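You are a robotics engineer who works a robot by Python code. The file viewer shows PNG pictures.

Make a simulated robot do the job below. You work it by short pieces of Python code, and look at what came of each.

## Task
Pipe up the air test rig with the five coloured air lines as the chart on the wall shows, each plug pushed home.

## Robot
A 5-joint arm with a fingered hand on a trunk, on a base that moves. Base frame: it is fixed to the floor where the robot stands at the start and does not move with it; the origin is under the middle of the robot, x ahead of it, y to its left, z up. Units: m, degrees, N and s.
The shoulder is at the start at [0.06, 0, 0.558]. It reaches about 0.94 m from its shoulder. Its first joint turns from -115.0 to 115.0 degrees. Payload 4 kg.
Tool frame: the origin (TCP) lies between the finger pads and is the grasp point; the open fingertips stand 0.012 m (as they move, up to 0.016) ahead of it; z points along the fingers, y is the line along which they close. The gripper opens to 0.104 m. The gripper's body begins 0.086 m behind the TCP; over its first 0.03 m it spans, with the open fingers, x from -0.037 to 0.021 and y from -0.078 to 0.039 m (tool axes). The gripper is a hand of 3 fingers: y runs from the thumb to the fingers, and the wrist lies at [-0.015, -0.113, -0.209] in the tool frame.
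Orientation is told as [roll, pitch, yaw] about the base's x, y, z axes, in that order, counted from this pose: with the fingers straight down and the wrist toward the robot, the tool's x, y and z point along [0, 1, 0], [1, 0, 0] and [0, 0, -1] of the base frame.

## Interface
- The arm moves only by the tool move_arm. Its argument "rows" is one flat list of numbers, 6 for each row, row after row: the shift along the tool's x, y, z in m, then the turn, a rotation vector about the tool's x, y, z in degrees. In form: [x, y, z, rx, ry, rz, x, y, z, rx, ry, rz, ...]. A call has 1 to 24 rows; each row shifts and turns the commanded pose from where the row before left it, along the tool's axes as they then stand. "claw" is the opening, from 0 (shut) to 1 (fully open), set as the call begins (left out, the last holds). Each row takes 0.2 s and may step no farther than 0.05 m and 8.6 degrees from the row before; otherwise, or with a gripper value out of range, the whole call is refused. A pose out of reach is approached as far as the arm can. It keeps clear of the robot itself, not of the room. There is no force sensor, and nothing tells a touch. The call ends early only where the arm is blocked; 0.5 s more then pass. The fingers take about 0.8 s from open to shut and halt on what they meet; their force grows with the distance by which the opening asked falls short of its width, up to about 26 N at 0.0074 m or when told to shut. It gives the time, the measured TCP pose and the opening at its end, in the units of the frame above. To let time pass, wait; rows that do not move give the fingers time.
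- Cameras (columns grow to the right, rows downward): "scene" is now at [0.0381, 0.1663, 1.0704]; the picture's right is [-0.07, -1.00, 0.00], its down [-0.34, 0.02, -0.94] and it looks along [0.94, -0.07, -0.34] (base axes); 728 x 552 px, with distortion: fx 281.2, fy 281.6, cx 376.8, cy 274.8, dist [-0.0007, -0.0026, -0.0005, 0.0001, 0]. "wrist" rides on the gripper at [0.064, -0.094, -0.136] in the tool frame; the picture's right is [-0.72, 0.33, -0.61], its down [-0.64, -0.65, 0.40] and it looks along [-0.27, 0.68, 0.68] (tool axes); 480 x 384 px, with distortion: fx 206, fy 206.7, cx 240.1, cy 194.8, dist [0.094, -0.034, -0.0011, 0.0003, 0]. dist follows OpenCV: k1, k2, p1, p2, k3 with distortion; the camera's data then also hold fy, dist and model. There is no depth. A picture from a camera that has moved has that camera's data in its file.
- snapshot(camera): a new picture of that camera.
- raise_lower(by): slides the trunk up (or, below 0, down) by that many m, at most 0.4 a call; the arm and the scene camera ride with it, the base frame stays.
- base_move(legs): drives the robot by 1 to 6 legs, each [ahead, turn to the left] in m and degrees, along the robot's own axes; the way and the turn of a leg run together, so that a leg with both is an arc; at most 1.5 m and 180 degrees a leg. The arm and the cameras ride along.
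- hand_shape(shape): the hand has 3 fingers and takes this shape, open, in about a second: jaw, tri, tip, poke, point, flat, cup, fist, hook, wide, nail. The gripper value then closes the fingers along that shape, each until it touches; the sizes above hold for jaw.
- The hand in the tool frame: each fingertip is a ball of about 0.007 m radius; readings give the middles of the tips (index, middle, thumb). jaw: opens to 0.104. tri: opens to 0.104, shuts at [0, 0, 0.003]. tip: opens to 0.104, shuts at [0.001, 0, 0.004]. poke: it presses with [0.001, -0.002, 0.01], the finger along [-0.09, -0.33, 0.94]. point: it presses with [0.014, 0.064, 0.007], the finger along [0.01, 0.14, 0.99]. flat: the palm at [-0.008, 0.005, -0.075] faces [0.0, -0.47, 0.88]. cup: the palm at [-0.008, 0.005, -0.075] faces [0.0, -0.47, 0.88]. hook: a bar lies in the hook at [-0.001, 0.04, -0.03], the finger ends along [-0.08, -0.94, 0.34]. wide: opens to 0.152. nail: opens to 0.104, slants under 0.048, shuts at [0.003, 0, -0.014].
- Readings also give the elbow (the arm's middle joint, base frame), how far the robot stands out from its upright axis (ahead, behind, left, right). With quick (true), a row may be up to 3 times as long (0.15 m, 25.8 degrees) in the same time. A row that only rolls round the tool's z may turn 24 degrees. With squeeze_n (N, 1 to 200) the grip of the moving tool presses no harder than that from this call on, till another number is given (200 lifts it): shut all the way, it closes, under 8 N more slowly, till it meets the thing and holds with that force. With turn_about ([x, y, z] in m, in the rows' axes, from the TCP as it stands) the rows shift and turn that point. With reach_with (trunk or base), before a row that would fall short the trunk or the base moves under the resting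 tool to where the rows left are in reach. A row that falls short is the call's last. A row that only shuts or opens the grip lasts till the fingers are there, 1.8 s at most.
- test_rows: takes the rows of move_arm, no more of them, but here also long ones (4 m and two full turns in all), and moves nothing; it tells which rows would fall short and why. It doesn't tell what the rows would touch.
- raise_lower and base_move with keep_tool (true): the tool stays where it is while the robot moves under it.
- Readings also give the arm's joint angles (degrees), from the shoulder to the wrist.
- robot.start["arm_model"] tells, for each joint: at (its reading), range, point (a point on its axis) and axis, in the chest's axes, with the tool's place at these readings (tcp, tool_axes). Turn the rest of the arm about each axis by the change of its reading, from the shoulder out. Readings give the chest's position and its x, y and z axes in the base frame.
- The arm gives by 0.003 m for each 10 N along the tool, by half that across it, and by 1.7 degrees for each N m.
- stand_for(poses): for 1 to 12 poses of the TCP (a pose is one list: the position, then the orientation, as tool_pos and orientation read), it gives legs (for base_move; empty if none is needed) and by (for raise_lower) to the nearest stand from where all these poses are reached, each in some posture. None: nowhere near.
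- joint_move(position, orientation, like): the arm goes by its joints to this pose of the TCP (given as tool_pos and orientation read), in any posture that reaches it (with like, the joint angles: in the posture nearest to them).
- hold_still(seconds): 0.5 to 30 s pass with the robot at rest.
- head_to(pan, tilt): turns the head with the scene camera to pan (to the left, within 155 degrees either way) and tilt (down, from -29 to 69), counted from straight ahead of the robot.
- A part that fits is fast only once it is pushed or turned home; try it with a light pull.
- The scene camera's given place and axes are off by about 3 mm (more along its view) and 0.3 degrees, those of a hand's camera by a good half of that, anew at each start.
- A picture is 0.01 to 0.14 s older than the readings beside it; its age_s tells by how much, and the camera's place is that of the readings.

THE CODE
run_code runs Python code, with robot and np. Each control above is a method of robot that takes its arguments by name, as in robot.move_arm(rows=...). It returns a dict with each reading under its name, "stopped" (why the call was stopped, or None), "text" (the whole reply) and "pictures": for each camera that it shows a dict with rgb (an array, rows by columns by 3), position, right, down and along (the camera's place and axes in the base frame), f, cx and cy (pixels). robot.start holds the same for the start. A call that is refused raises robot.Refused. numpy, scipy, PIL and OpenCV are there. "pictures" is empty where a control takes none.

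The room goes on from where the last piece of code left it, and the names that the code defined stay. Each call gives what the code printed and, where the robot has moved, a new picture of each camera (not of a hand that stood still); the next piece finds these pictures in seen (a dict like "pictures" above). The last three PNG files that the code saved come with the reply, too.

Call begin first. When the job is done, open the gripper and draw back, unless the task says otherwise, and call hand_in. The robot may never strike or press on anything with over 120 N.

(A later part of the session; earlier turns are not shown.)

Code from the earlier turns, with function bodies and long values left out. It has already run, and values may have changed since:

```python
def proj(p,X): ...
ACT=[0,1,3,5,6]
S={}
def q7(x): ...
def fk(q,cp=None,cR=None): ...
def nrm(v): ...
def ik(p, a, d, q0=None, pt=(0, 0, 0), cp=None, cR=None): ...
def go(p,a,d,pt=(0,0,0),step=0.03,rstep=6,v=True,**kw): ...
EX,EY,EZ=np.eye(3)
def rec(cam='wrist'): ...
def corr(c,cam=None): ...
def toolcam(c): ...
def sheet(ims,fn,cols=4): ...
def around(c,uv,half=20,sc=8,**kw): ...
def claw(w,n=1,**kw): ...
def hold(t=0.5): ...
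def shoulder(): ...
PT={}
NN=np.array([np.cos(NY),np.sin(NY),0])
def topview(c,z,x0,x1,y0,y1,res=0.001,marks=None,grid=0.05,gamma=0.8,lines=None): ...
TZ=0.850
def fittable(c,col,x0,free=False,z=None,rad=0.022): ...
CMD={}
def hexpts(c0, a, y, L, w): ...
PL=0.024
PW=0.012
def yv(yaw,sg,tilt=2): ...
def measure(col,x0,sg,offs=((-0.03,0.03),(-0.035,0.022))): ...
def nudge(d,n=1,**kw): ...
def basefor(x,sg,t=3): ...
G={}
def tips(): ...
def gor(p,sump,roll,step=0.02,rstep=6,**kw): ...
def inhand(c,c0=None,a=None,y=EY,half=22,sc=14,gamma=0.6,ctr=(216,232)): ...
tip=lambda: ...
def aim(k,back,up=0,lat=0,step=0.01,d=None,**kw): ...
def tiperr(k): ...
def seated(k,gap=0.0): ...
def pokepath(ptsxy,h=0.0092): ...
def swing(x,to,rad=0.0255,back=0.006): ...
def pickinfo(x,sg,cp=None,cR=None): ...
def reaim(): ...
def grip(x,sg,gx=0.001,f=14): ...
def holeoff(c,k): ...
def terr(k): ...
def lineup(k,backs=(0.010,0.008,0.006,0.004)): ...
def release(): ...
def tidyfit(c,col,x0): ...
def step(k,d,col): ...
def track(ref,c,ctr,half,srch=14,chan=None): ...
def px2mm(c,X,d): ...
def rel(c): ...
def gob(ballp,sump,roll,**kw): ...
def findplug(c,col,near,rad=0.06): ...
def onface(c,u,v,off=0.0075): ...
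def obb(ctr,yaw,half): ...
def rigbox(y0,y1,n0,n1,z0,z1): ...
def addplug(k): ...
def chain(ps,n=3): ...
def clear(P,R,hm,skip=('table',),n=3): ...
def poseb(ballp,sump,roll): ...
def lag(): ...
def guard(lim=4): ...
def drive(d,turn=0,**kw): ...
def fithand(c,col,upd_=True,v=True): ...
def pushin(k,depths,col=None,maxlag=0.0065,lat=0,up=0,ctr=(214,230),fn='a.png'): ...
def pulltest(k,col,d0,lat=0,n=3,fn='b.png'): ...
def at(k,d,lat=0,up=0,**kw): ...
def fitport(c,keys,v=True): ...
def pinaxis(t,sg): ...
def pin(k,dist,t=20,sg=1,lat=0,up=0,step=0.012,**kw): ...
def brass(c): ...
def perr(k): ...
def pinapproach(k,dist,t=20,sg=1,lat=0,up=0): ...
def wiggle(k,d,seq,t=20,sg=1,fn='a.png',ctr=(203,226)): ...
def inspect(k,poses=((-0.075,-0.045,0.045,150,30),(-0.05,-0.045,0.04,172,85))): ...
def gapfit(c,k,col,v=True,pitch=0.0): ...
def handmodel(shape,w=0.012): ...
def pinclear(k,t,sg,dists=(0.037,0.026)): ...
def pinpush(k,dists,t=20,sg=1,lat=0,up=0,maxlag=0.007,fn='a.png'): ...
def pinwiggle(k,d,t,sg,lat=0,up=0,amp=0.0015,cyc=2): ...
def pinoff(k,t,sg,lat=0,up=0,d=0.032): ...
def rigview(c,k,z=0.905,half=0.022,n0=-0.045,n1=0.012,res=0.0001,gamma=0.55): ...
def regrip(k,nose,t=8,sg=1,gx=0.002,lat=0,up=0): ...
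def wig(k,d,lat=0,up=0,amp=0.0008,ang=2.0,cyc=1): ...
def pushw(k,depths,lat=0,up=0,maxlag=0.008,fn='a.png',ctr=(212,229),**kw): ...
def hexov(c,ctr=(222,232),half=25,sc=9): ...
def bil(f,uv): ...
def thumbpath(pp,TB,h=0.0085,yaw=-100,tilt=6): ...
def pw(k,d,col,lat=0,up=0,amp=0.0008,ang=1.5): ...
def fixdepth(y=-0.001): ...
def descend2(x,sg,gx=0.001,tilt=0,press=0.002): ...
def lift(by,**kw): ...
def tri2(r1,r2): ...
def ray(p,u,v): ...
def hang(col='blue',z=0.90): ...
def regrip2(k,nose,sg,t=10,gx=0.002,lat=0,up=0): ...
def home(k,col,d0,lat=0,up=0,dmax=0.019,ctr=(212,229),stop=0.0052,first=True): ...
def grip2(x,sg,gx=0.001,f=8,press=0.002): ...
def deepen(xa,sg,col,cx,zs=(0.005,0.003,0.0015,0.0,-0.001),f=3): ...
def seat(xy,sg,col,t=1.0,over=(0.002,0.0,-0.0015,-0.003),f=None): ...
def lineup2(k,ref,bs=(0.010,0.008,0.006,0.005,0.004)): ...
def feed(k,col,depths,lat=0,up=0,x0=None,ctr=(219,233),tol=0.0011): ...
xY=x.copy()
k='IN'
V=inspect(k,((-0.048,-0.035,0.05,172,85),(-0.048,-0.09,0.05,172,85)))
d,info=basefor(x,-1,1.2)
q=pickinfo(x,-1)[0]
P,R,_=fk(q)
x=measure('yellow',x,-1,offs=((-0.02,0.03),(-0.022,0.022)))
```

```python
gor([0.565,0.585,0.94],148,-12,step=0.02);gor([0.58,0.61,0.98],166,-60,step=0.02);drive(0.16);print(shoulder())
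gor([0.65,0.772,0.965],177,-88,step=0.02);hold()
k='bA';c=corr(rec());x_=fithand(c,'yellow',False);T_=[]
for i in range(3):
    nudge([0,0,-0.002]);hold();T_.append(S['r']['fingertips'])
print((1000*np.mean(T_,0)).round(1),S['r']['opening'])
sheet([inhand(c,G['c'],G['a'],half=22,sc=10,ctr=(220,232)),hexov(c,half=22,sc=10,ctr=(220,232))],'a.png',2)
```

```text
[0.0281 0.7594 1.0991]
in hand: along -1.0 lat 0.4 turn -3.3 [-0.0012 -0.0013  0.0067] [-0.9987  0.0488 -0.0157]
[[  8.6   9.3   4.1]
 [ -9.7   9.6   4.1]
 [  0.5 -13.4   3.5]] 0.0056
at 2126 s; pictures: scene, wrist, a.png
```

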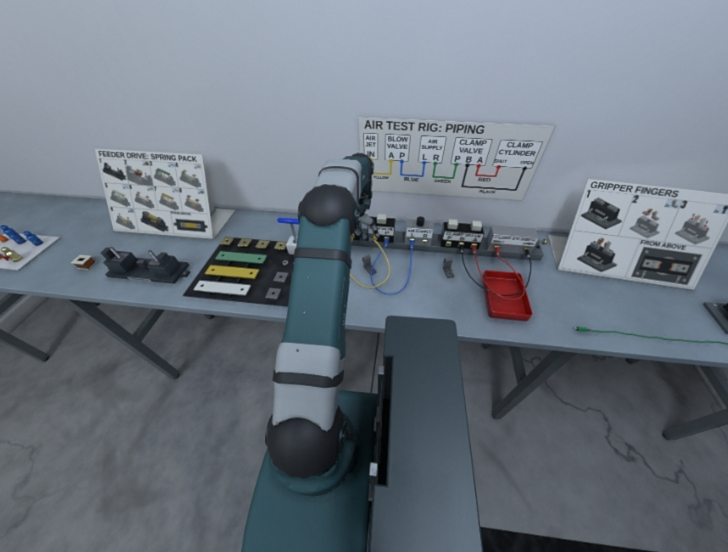

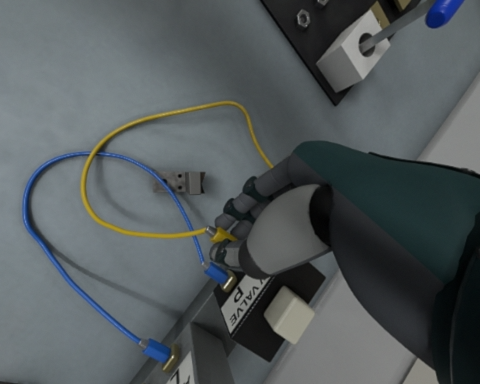

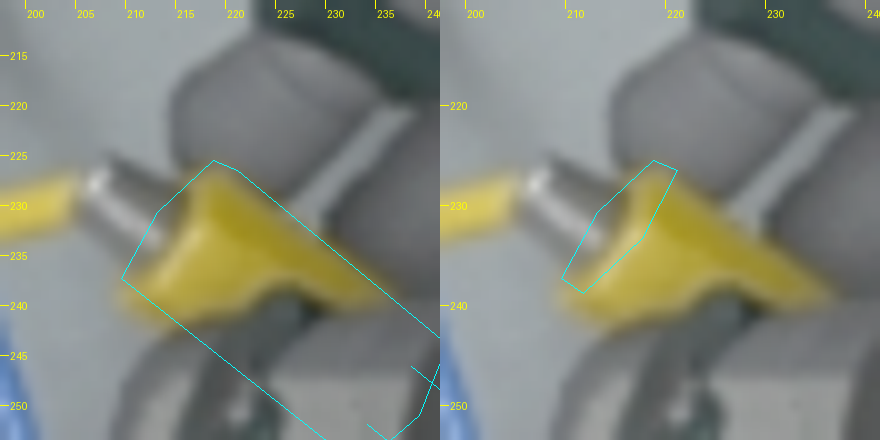

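```python
G['c']=np.array([-0.0014,-0.0018,0.0063]);G['a']=nrm(np.array([-1,0.068,0.012]));c=corr(rec())
print(fithand(c,'yellow',False))
H=hexpts(G['c'],G['a'],EY,PL,PW);t_=toolcam(c)
fer=np.array([G['c']-G['a']*0.012,G['c']-G['a']*0.0205])
around(c,(220,232),22,14,gamma=0.55,lines=[proj(t_,H[[6,7,8,9,10,11,6]]),proj(t_,fer)]+[proj(t_,H[[i,i+6]]) for i in range(6)]).save('a.png')
for t in (0.7,2,3.5):
    a=nrm(pinaxis(t,-1)+[0,0.068,0])
    q,e=ik(PT[k]+NN*0.005,a,NN,q7([90,45,70,50,-90]),tip());P,R,_=fk(q);print(t,q[ACT].round(),clear(P,R,handmodel('tri',0.008),n=5))
    q,e=ik(PT[k]-NN*0.012,a,NN,q7([90,45,70,50,-90]),tip());P,R,_=fk(q);print('   back',clear(P,R,handmodel('tri',0.008),n=3))
```

```text
in hand: along -0.4 lat -0.4 turn -1.6 [-0.001  -0.0015  0.0061] [-0.9957  0.0924 -0.0029]
[-0.0004 -0.0004 -0.0288]
0.7 [ 90.  60.  50.  67. -85.] [('blocks', -2.5), ('portbA', 2.3), ('buttons', 3.6), ('portIN', 10.9), ('plugIN', 11.0)]
   back [('plugIN', 11.7), ('blocks', 14.5), ('portbA', 19.0)]
2 [ 90.  59.  52.  65. -86.] [('blocks', -0.6), ('portbA', 2.3), ('buttons', 5.9), ('plugIN', 10.9), ('portIN', 11.1)]
   back [('plugIN', 12.0), ('blocks', 16.4), ('portbA', 19.1)]
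3.5 [ 90.  58.  55.  62. -87.] [('blocks', 1.5), ('portbA', 2.3), ('buttons', 8.6), ('plugIN', 10.8), ('portIN', 11.5)]
   back [('plugIN', 12.3), ('blocks', 18.5), ('portbA', 19.1)]
at 2126 s; pictures: a.png
```

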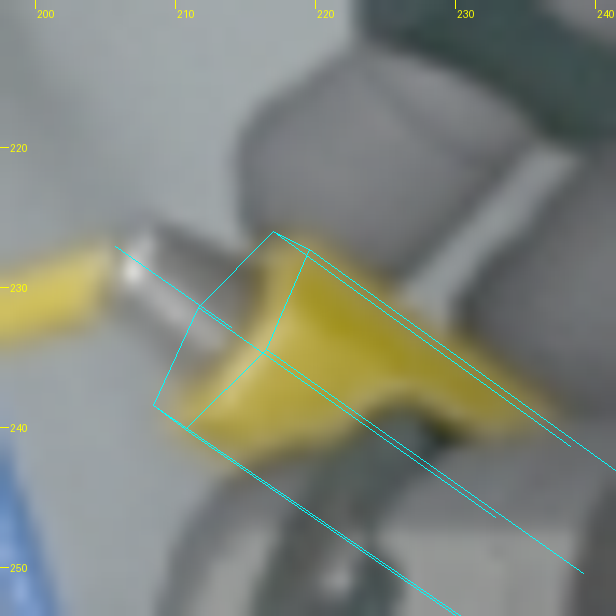

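```python
a0=nrm(np.array([-1,0.075,0.012]));tt=G['c']+a0*0.022;G['a']=nrm(pinaxis(3.2,-1)+[0,0.06,0]);G['c']=tt-G['a']*0.022
aim(k,0.018,0.025);aim(k,0.012,0.004);lineup2(k,'bP');print(fithand(S['c'],'yellow',False))
```

```text
go err mm [ 0.5733 -0.6927 -1.2522] deg 0.21 q [ 90.1  51.5  62.1  61.6 -87.2] open 0.0055
go err mm [-0.0179  0.1122 -0.7188] deg 0.15 q [ 90.   54.3  60.5  60.4 -87.1] open 0.006
[[1.1, -0.2, 1.1], [0.8, -1.0, 0.3], [0.9, -1.3, 0.7], [1.1, -1.2, 0.4], [0.6, 0.8, 0.3]] [ 0.0009 -0.0006  0.0006]
open 0.0041 [[9.2, 8.7, 5.0], [-8.5, 10.8, 4.0], [-0.1, -14.2, 3.8]]
in hand: along -1.0 lat 1.0 turn -2.7 [-0.0005 -0.0024  0.0058] [-0.9945  0.1     0.0304]
[-0.001   0.001  -0.0475]
at 2134 s; pictures: scene, wrist, a.png
```

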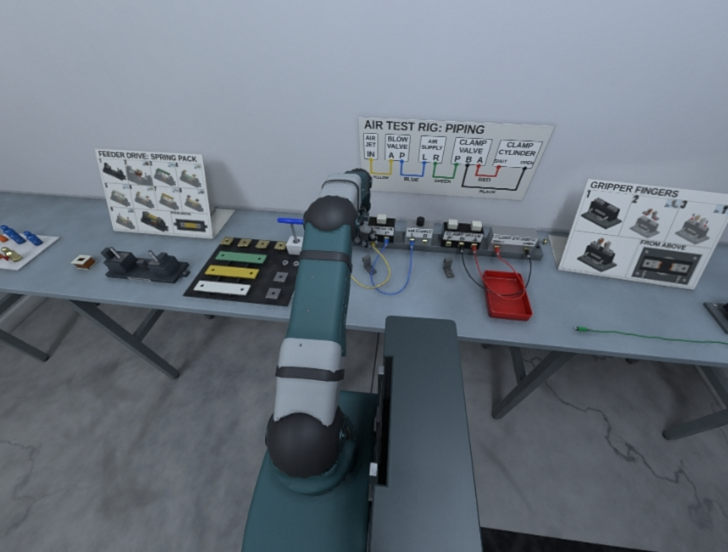

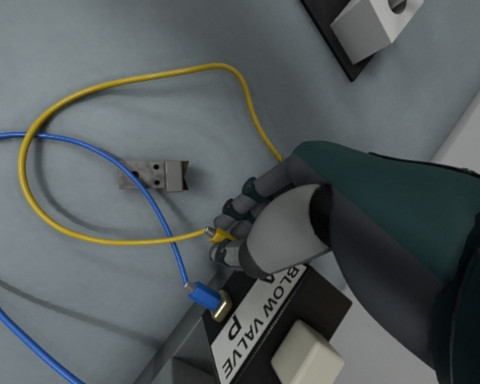

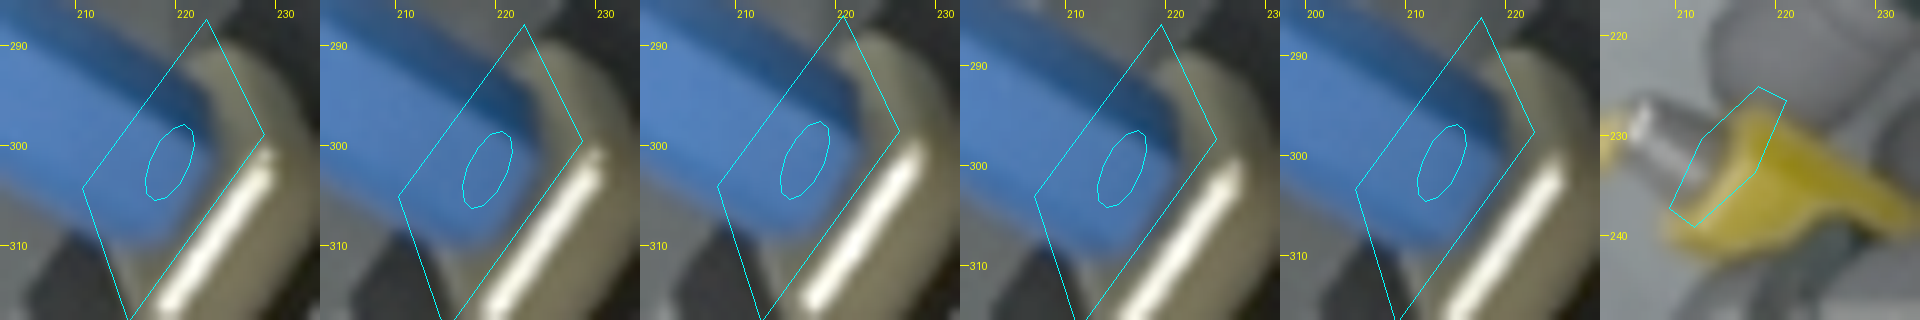

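```python
x0=feed(k,'yellow',[-0.0015,0.0,0.0015,0.003,0.0045],lat=0.0,up=0.0001)
```

```text
want -1.5 got [-1.7  0.5 -0.1] lag 0.2 slip -0.0 lat -0.0 turn 0.0 => nose -1.7 open 0.0041
want 0.0 got [-1.  -0.7  0.6] lag 1.0 slip -0.0 lat 0.0 turn 0.1 => nose -1.0 open 0.0041
want 1.5 got [ 1.  -0.3  0.3] lag 0.5 slip -0.2 lat -0.0 turn -0.3 => nose 0.8 open 0.004
want 3.0 got [2.4 0.1 0.4] lag 0.6 slip -0.8 lat 0.0 turn -0.3 => nose 1.5 open 0.004
want 4.5 got [ 3.5 -0.2  0. ] lag 1.0 slip -0.6 lat -0.1 turn -0.4 => nose 2.9 open 0.0044
at 2140 s; pictures: scene, wrist, a.png
```

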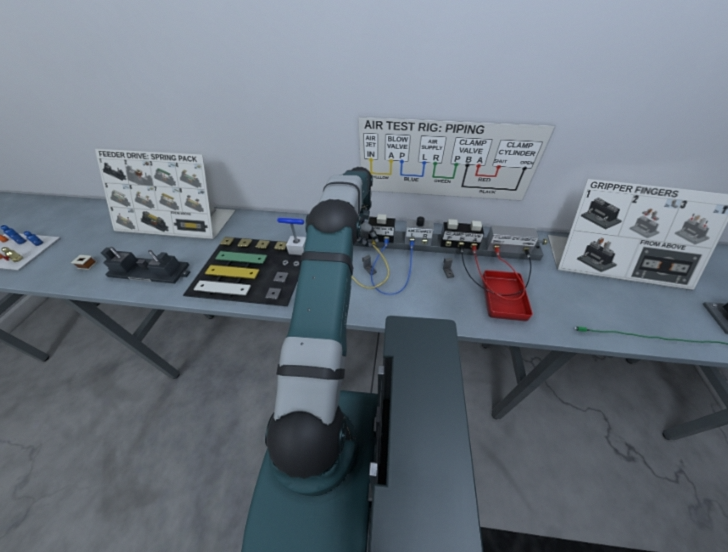

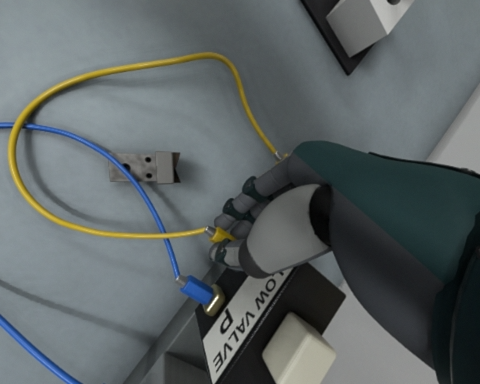

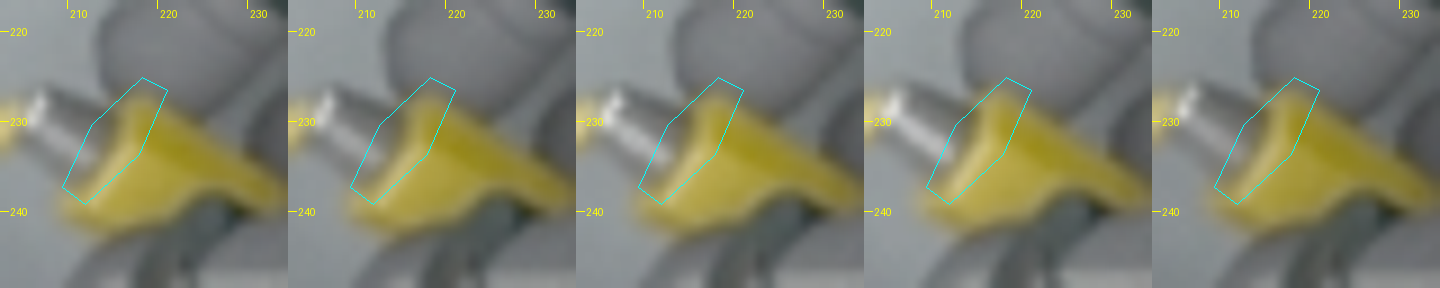

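```python
claw(0,squeeze_n=8);cs=[S['c']]
for d in (0.0058,0.0073):
    c,m,x_=pw(k,d,'yellow',lat=0.0003,up=0.0001,amp=0.0005,ang=0.8);cs.append(c)
    if S['r']['opening']<0.0028: break
sheet([rigview(c,k) for c in cs],'a.png',3)
```

```text
want 5.8 got [ 4.9  0.8 -0.5] lag 0.9 slip -1.7 lat 0.9 turn -2.9 => nose 3.2 open 0.0045 [[9.4, 8.2, 3.8], [-8.7, 10.5, 3.9], [0.0, -13.7, 3.8]]
want 7.3 got [6.3 0.6 0.6] lag 1.0 slip -2.1 lat 0.9 turn -1.8 => nose 4.2 open 0.0047 [[9.4, 8.2, 3.8], [-7.7, 10.3, 3.3], [0.0, -13.7, 3.8]]
at 2147 s; pictures: scene, wrist, a.png
```

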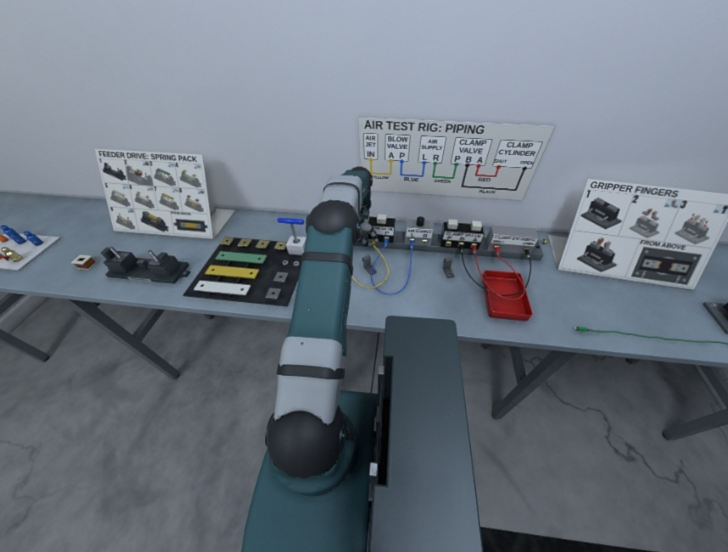

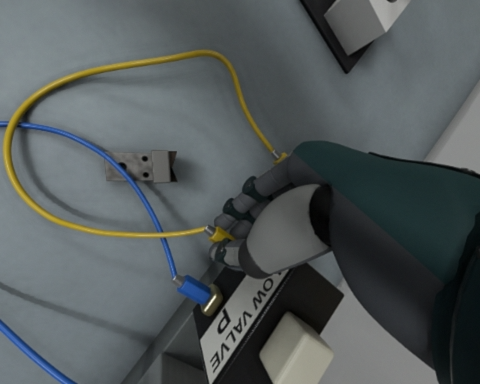

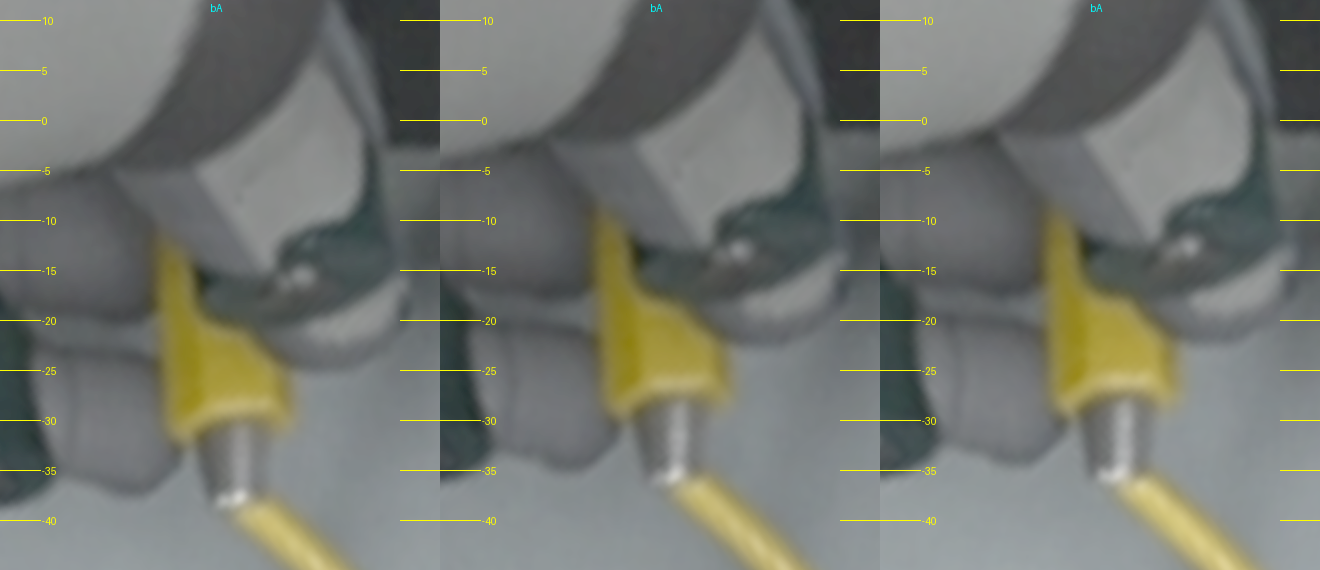

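```python
at(k,0.0065,0.0003,0.0001)
cs=regrip2(k,0.006,-1,t=11,gx=0.0028,lat=0.0,up=0.0001)
sheet([hexov(c,half=24) for c in cs]+[rigview(cs[-1],k,res=0.00013)],'a.png',3)
```

```text
hand [ 5.2  1.2 -1. ]
at 2151 s; pictures: scene, wrist, a.png
```

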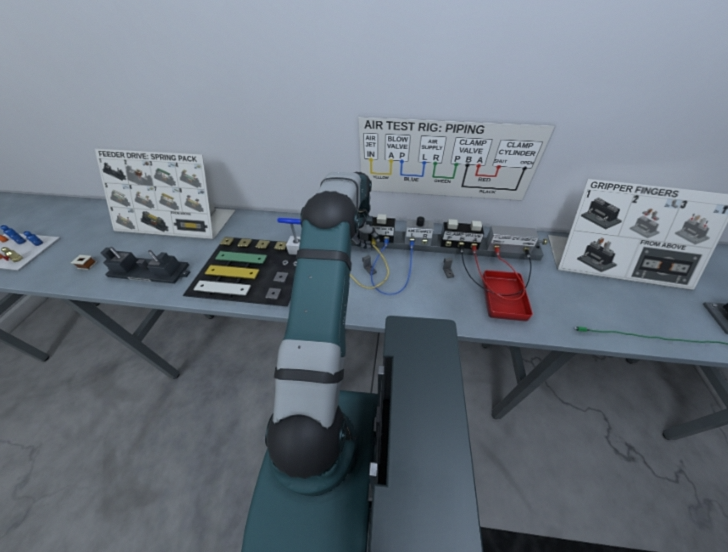

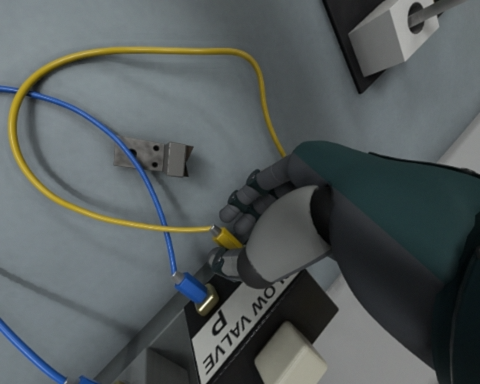

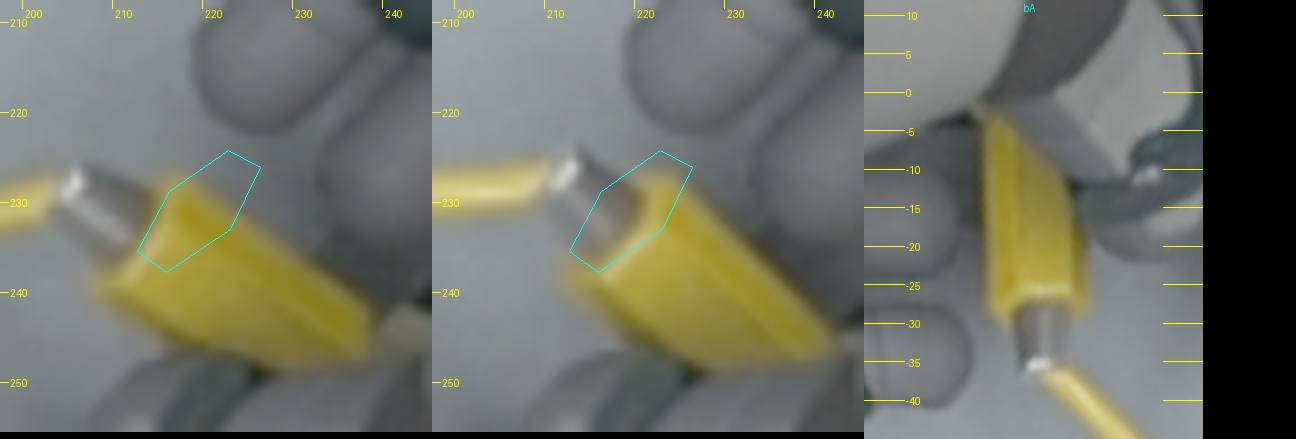

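```python
at(k,0.0065,-0.0008,0.0003)
dl=home(k,'yellow',0.0085,lat=-0.0006,up=0.0003,ctr=(222,232),dmax=0.018)
rigview(S['c'],k).save('b.png')
```

```text
open 0.0041 [[10.9, 8.4, 4.5], [-6.5, 10.3, 4.7], [0.2, -13.0, 2.3]]
want 8.5 got [ 6.9  0.3 -0.1] lag 1.6 slip -3.7 lat 0.3 turn 0.5 => nose 3.3 open 0.0047 [[9.4, 9.6, 3.7], [-8.3, 9.0, 2.9], [1.4, -12.0, 3.1]]
want 10.5 got [ 7.4 -0.   0.1] lag 3.1 slip -2.9 lat 0.2 turn -0.4 => nose 4.6 open 0.0048 [[7.8, 9.5, 4.5], [-8.6, 9.9, 3.5], [0.1, -11.8, 2.9]]
want 12.5 got [ 8.7  0.3 -0.2] lag 3.8 slip -3.2 lat 0.3 turn -1.0 => nose 5.5 open 0.0042 [[9.1, 10.3, 4.7], [-8.8, 10.4, 5.0], [-0.3, -11.2, 2.2]]
want 14.0 got [11.2 -0.1  0.6] lag 2.8 slip -2.6 lat 0.4 turn -1.9 => nose 8.6 open 0.0042 [[8.3, 8.7, 3.7], [-8.8, 10.4, 5.0], [0.0, -12.2, 2.9]]
want 15.5 got [10.6 -0.2  0.6] lag 4.9 slip -1.9 lat 0.7 turn -2.3 => nose 8.6 open 0.0046 [[8.0, 8.4, 4.1], [-8.7, 9.2, 4.0], [-0.7, -13.9, 3.5]]
want 17.0 got [10.6  0.6 -0.8] lag 6.4 slip -2.3 lat 0.6 turn -1.7 => nose 8.3 open 0.0048 [[8.0, 8.4, 4.1], [-8.7, 9.2, 4.0], [-0.7, -13.9, 3.5]]
at 2176 s; pictures: scene, wrist, a.png, b.png
```

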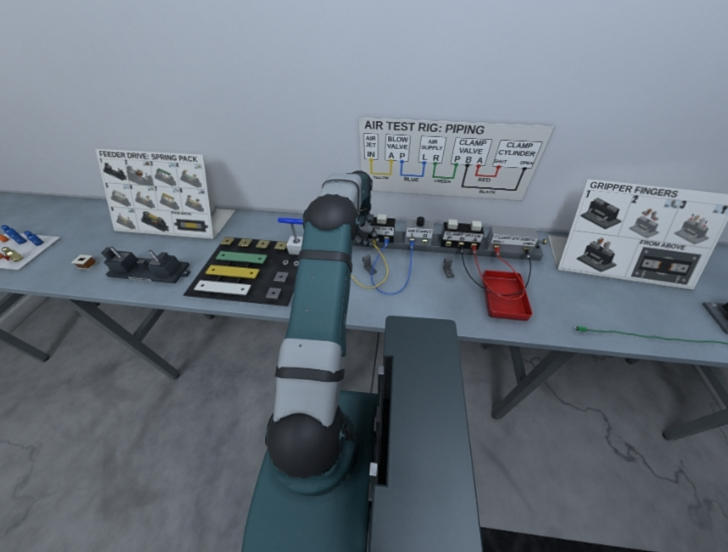

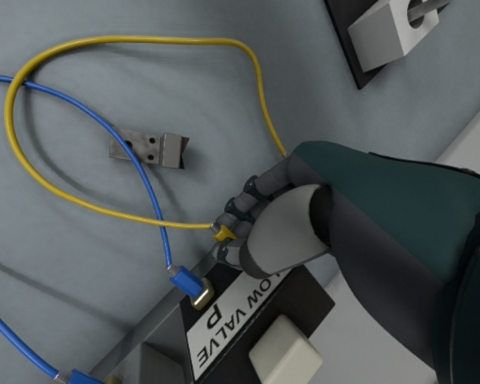

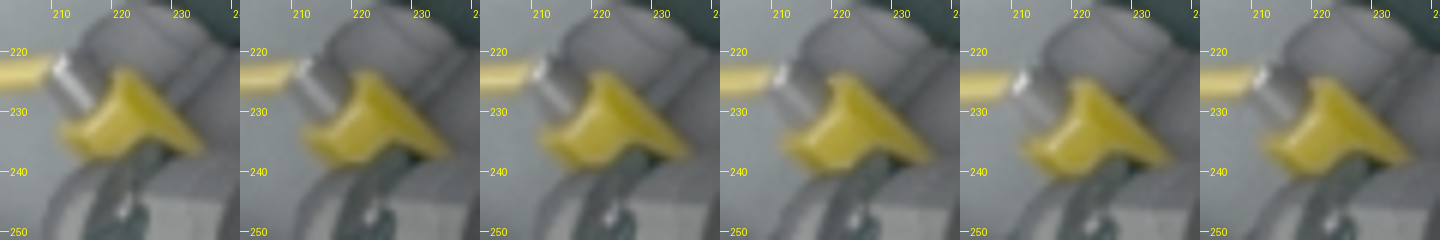

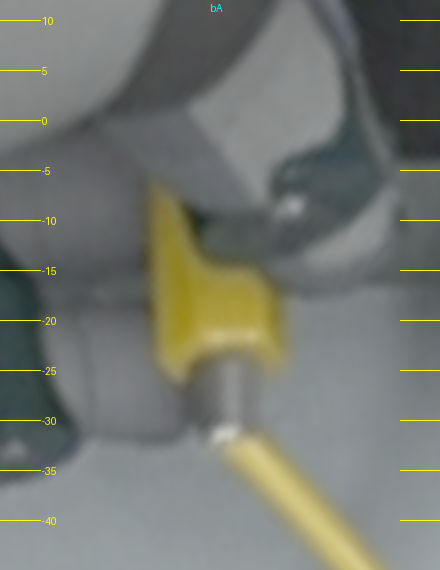

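```python
at(k,0.012,-0.0004,0.0003);hold();claw(0.02);at(k,0.0095,-0.0006,0.0003);m,cm=terr(k);print(m);c0=S['c']
dl=home(k,'yellow',0.0115,lat=-0.0005,up=0.0003,ctr=(222,232),dmax=0.016)
m,cm=terr(k);at(k,m[0]+0.0015,-0.0004,0.0003);hold();release();addplug(k)
gor(PT[k]+[-0.06,0.0,0.06],172,-88);gor([0.61,0.77,1.03],172,-88);gor([0.61,0.75,1.03],172,85,rstep=8)
V=inspect(k,((-0.048,-0.035,0.05,172,85),(-0.048,-0.075,0.05,172,85)))
sheet([rigview(V[0],'IN'),rigview(V[0],'bA'),rigview(V[1],'bA'),rigview(V[1],'bP')],'b.png',4)
```

```text
[ 0.008  -0.0001  0.001 ]
open 0.0063 [[7.8, 8.6, 3.1], [-8.8, 9.6, 3.7], [-0.1, -12.6, 2.6]]
want 11.5 got [8.2 0.7 0.5] lag 3.3 slip 0.4 lat -0.0 turn -0.2 => nose 8.7 open 0.0062 [[8.3, 10.1, 3.6], [-8.8, 9.6, 3.7], [-0.1, -12.6, 2.6]]
want 13.5 got [9.2 0.  0.2] lag 4.3 slip -0.3 lat 0.4 turn -0.8 => nose 8.9 open 0.0057 [[8.7, 8.7, 3.0], [-7.5, 10.4, 4.1], [-0.5, -12.4, 2.9]]
want 15.0 got [11.1  0.8 -0. ] lag 3.9 slip -1.5 lat 0.4 turn -0.8 => nose 9.6 open 0.0053 [[9.2, 9.4, 4.5], [-5.0, 8.4, 2.7], [1.2, -13.1, 3.6]]
at 2211 s; pictures: scene, wrist, a.png, b.png
```

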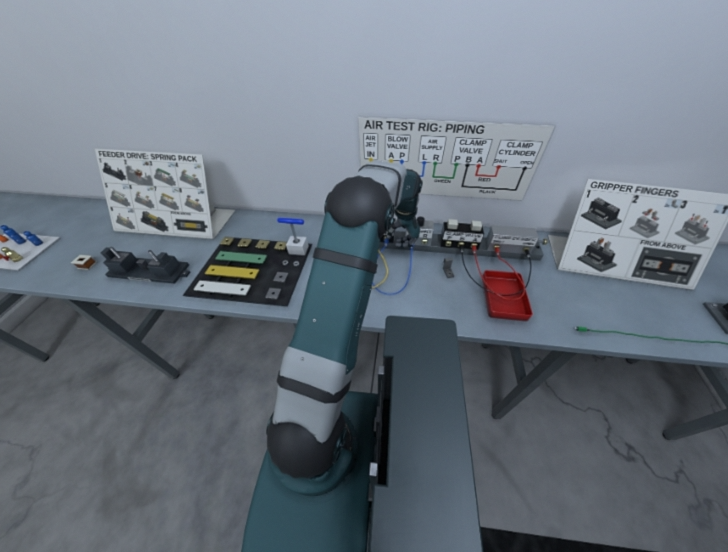

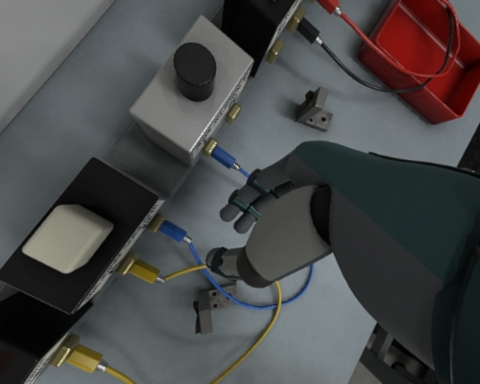

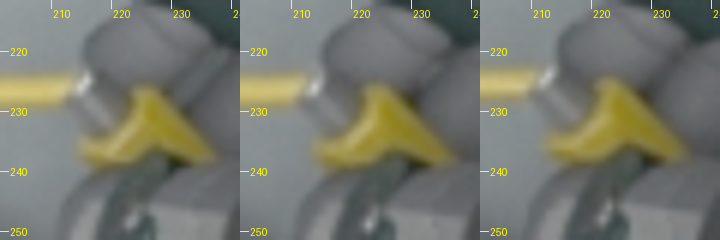

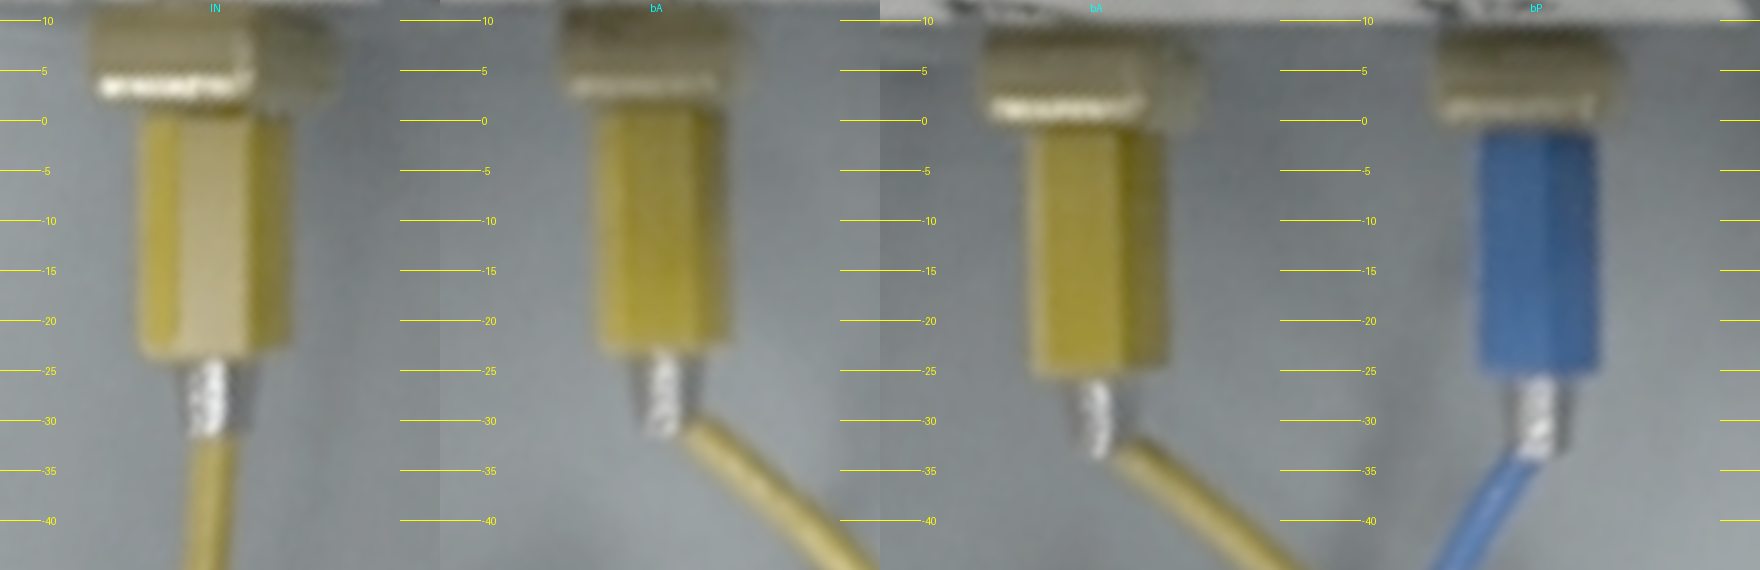

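```python
gor([0.58,0.74,1.02],165,60);gor([0.51,0.75,1.0],146,0)
x=np.array([0.462,0.120,np.radians(91)]);lift(0.14)
d,info=basefor(x,1,1.0);print(d,info);drive(d);print(shoulder());claw(0.024)
go([0.465,0.09,TZ+0.07],EY,yv(x[2],1,0)[1],(0,0,0.005));hold();c=corr(rec())
X=findplug(c,'green',x,0.05);x=fittable(c,'green',[X[0],X[1],x[2]]);print(x,np.degrees(x[2]),basefor(x,1,1.0))
topview(c,TZ+0.006,0.36,0.56,0.0,0.32,0.0005,marks=[x[:2]]).save('a.png');print(S['r']['robot x, y, heading'])
```

```text
[0.0294 0.7585 1.2359]
-0.6728675830745686 (array([ 92.5559,  49.0866,   0.    , 138.7204,   0.    , -44.1549,   1.3774]), 5.505425295631846e-16, np.float64(1.00000000274715))
[0.0822 0.0914 1.2356]
go err mm [ 0.6939  0.3818 -0.0952] deg 0.32 q [ 96.3  35.5 143.7 -36.6  -3.9] open 0.0237
[0.4621 0.1208 1.6064] 92.0416934223004 (np.float64(-0.00951382004976512), (array([ 90.7612,  48.9937,   0.    , 138.472 ,   0.    , -43.8354,   1.328 ]), 7.011404649905872e-16, np.float64(1.000000000503943)))
[0.0807, 0.032, 94.0]
at 2226 s; pictures: scene, wrist, a.png
```

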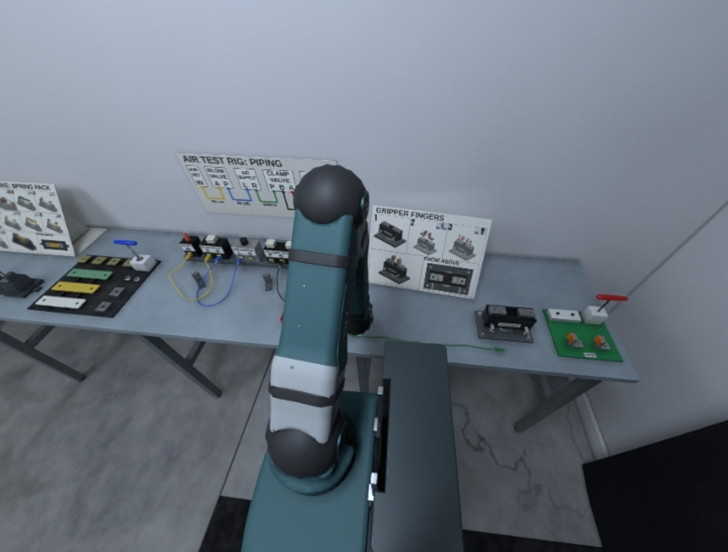

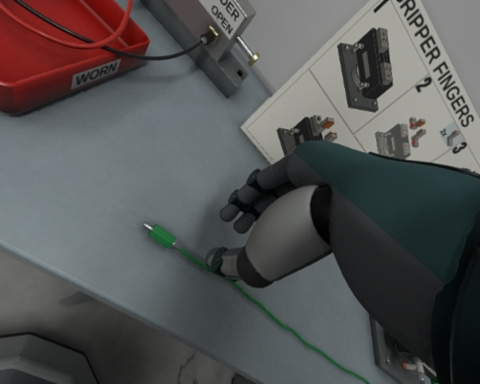

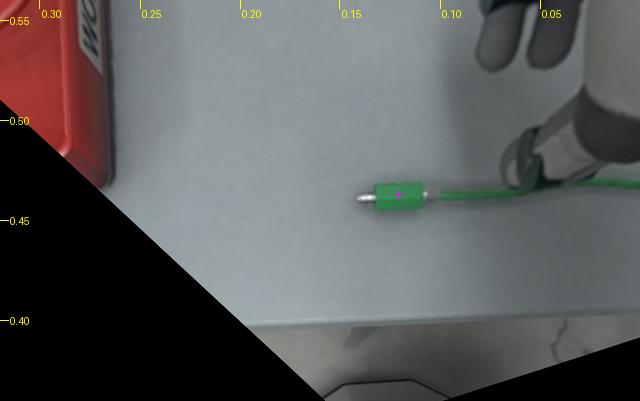

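```python
x=measure('green',x,1,offs=((-0.03,0.03),(-0.035,0.022)));print(x,pickinfo(x,1))
grip2(x,1,gx=0.001,f=6,press=0.0022);print(G,fithand(S['c'],'green',False))
```

```text
fit [0.4643 0.1195] 91.3 read err [ 0.7 -3.  -1.5]
fit [0.4628 0.1199] 91.9 read err [-0.5 -2.3  0.3]
[0.4635 0.1197 1.5984] (array([ 92.2248,  48.9303,   0.    , 138.2348,   0.    , -43.5263,   0.0719]), 6.786252427973518e-16, np.float64(0.24921616868827404))
err [ 0.4 -1.1 -0.5]
at [-0.9 -0.  -1.5] t -0.1
open 0.0058 [[8.2, 10.1, 4.4], [-7.9, 10.0, 4.2], [0.2, -14.6, 3.2]]
in hand: along 1.0 lat 0.1 turn 1.2 [ 0.002  -0.0009  0.0063] [ 0.9998  0.018  -0.0132]
{'a': array([ 1.    ,  0.    , -0.0017]), 'c': array([ 0.001 , -0.001 ,  0.0064]), 'b': array([ 0.0009, -0.0006,  0.0006]), 'x0': np.float64(-0.0006059348510478258), 'pb': array([-0.0001, -0.0009, -0.0005])} [0.001  0.0001 0.0213]
at 2240 s; pictures: scene, wrist, a.png, b.png
```

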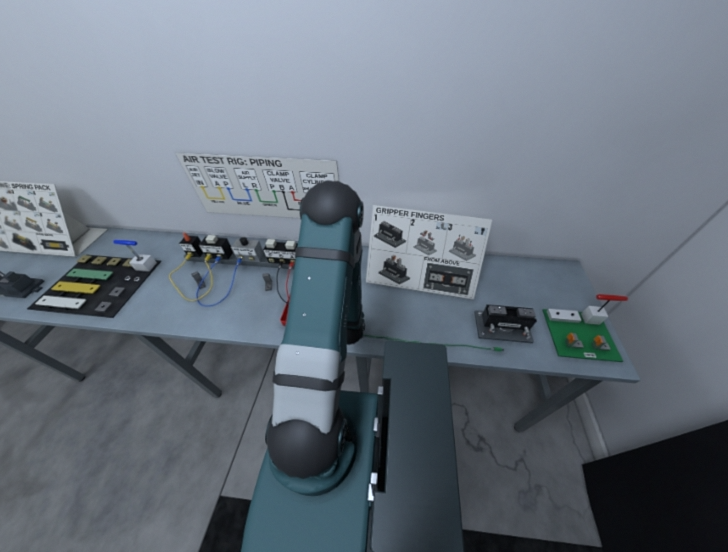

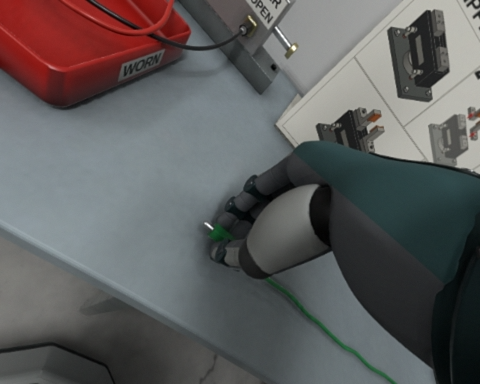

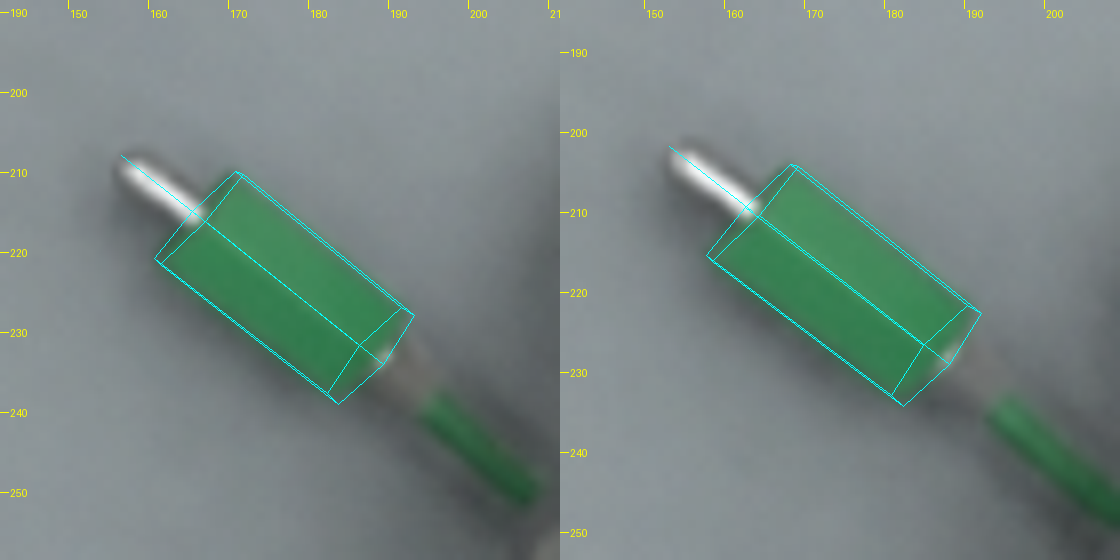

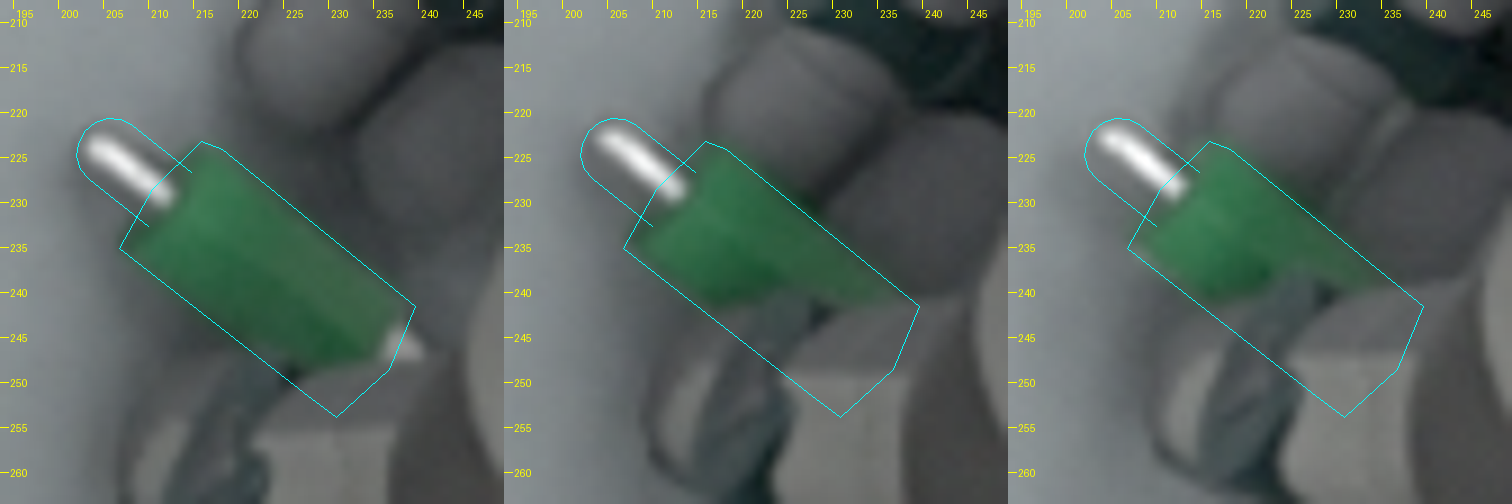

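```python
gor([0.445,0.13,0.925],152,0,step=0.015);ims=[]
drive(0.27);gor([0.428,CMD['p'][1],0.925],152,0,step=0.01);ims.append(rec('scene'))
drive(0.27);gor([0.425,CMD['p'][1],0.925],152,0,step=0.01);ims.append(rec('scene'));print(S['p'],S['r']['robot x, y, heading']);tips()
sheet([topview(cc,TZ+0.004,0.36,0.66,-0.2,0.6,0.0009,grid=0.1) for cc in ims],'a.png',1)
```

```text
[0.4259 0.6636 0.9247] [0.0412, 0.5662, 93.6]
open 0.0063 [[9.7, 10.4, 4.0], [-8.7, 8.9, 3.2], [0.2, -14.6, 3.2]]
at 2250 s; pictures: scene, wrist, a.png
```

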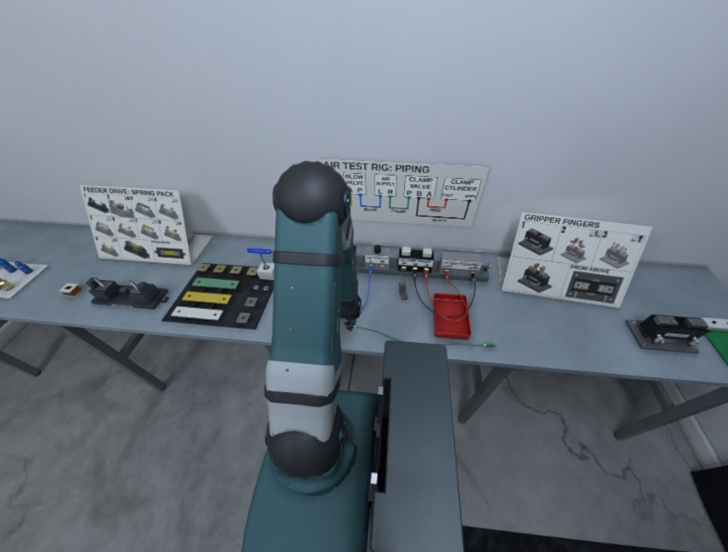

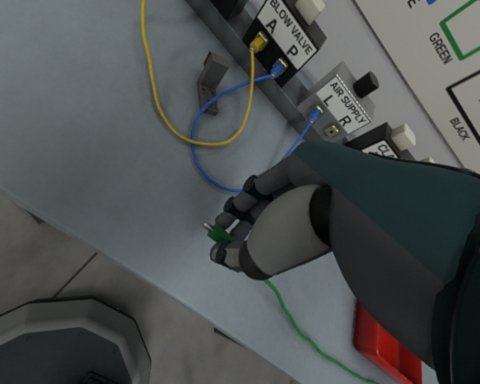

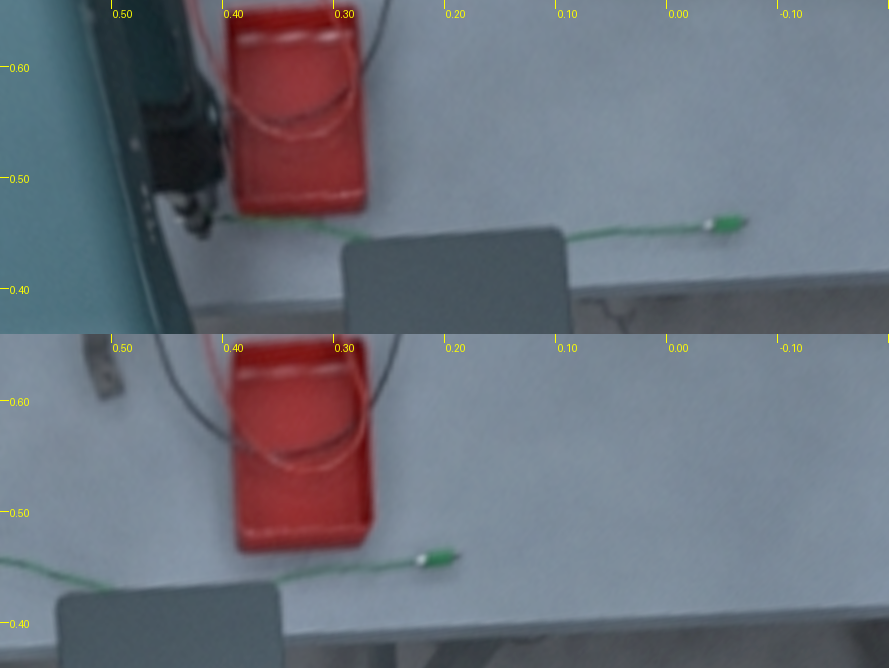

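```python
gor([0.408,CMD['p'][1],0.915],153,0,step=0.01);drive(0.19);c1=rec('scene')
gor([0.432,0.925,0.885],146,5,step=0.01)
sh=shoulder();x_=np.array([0.432,0.932,np.radians(93)]);a,y=yv(x_[2],1,0)
go([0.432,0.932,TZ+0.001],EY,y,(0,-0.0008,0.0124),step=0.006);claw(0.026);hold();nudge([0,0,0.05],4);hold();c=corr(rec());c2=rec('scene')
sheet([topview(cc,TZ+0.004,0.36,0.66,0.2,1.0,0.0009,grid=0.1) for cc in (c1,c2)],'a.png',1)
```

```text
go err mm [-1.0644  0.0184  0.3104] deg 0.10 q [ 80.4  49.7 134.3 -42.1  12.6] open 0.0065
at 2261 s; pictures: scene, wrist, a.png
```

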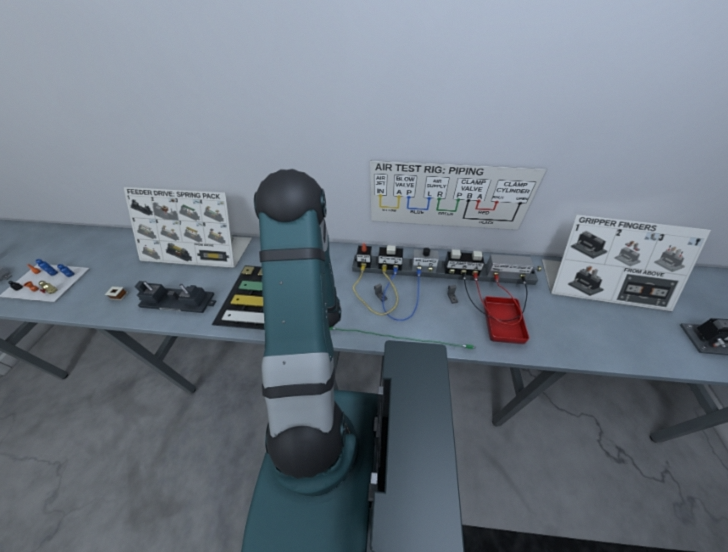

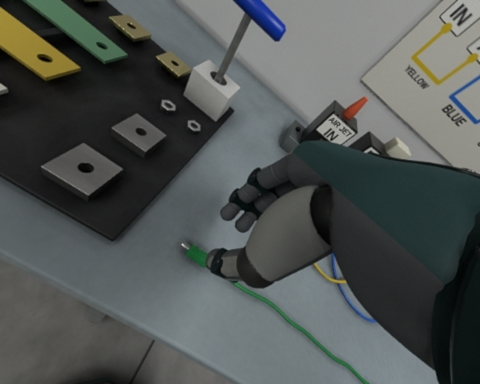

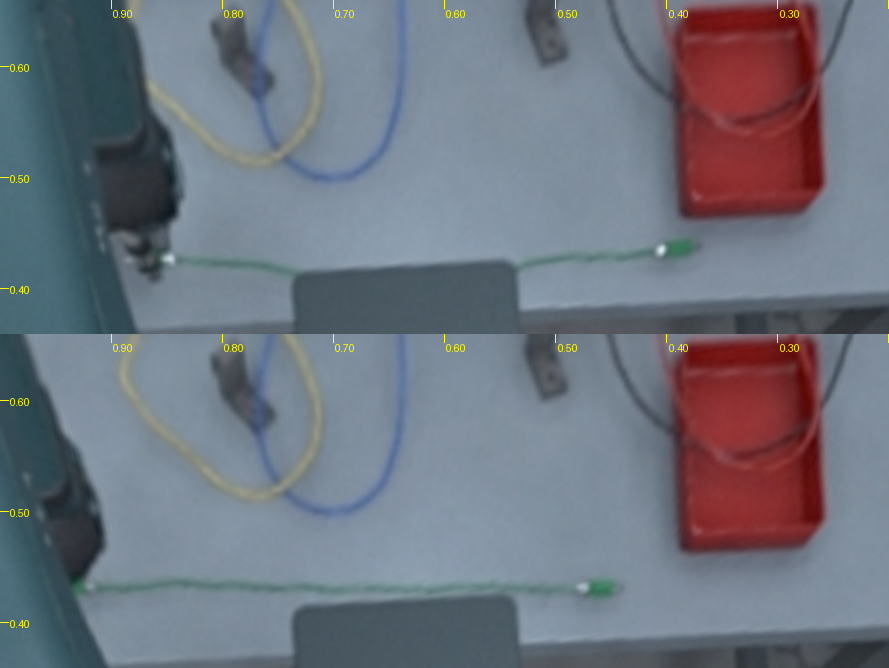

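```python
gor([0.46,0.84,0.97],150,0)
x=np.array([0.430,0.458,np.radians(-90)]);d,info=basefor(x,-1,1.5);print(d,info);drive(d);print(shoulder());claw(0.024)
go([0.435,0.44,TZ+0.07],EY,yv(x[2],-1,0)[1],(0,0,0.005));hold();c=corr(rec())
X=findplug(c,'green',x,0.05);x=fittable(c,'green',[X[0],X[1],x[2]]);print(x,np.degrees(x[2]),basefor(x,-1,1.5),pickinfo(x,-1)[2])
topview(c,TZ+0.006,0.36,0.56,0.36,0.60,0.0005,marks=[x[:2]]).save('a.png')
```

```text
-0.35410187141254346 (array([ 95.7876,  48.8242,   0.    , 139.6667,   0.    , -44.8663,  -2.8343]), 8.141066449408073e-16, np.float64(1.4999999829815869))
[0.0575 0.4605 1.2352]
go err mm [0.6    2.486  0.1099] deg 0.00 q [ 98.6  35.3 144.2 -36.8  -5.9] open 0.0253
[ 0.4278  0.4556 -1.5878] -90.97241053508338 (np.float64(0.0028866216227176095), (array([ 97.0769,  48.8524,   0.    , 140.0758,   0.    , -45.3323,  -2.8573]), 3.956713432124899e-15, np.float64(1.499999951037683))) 1.210148945157559
at 2268 s; pictures: scene, wrist, a.png
```

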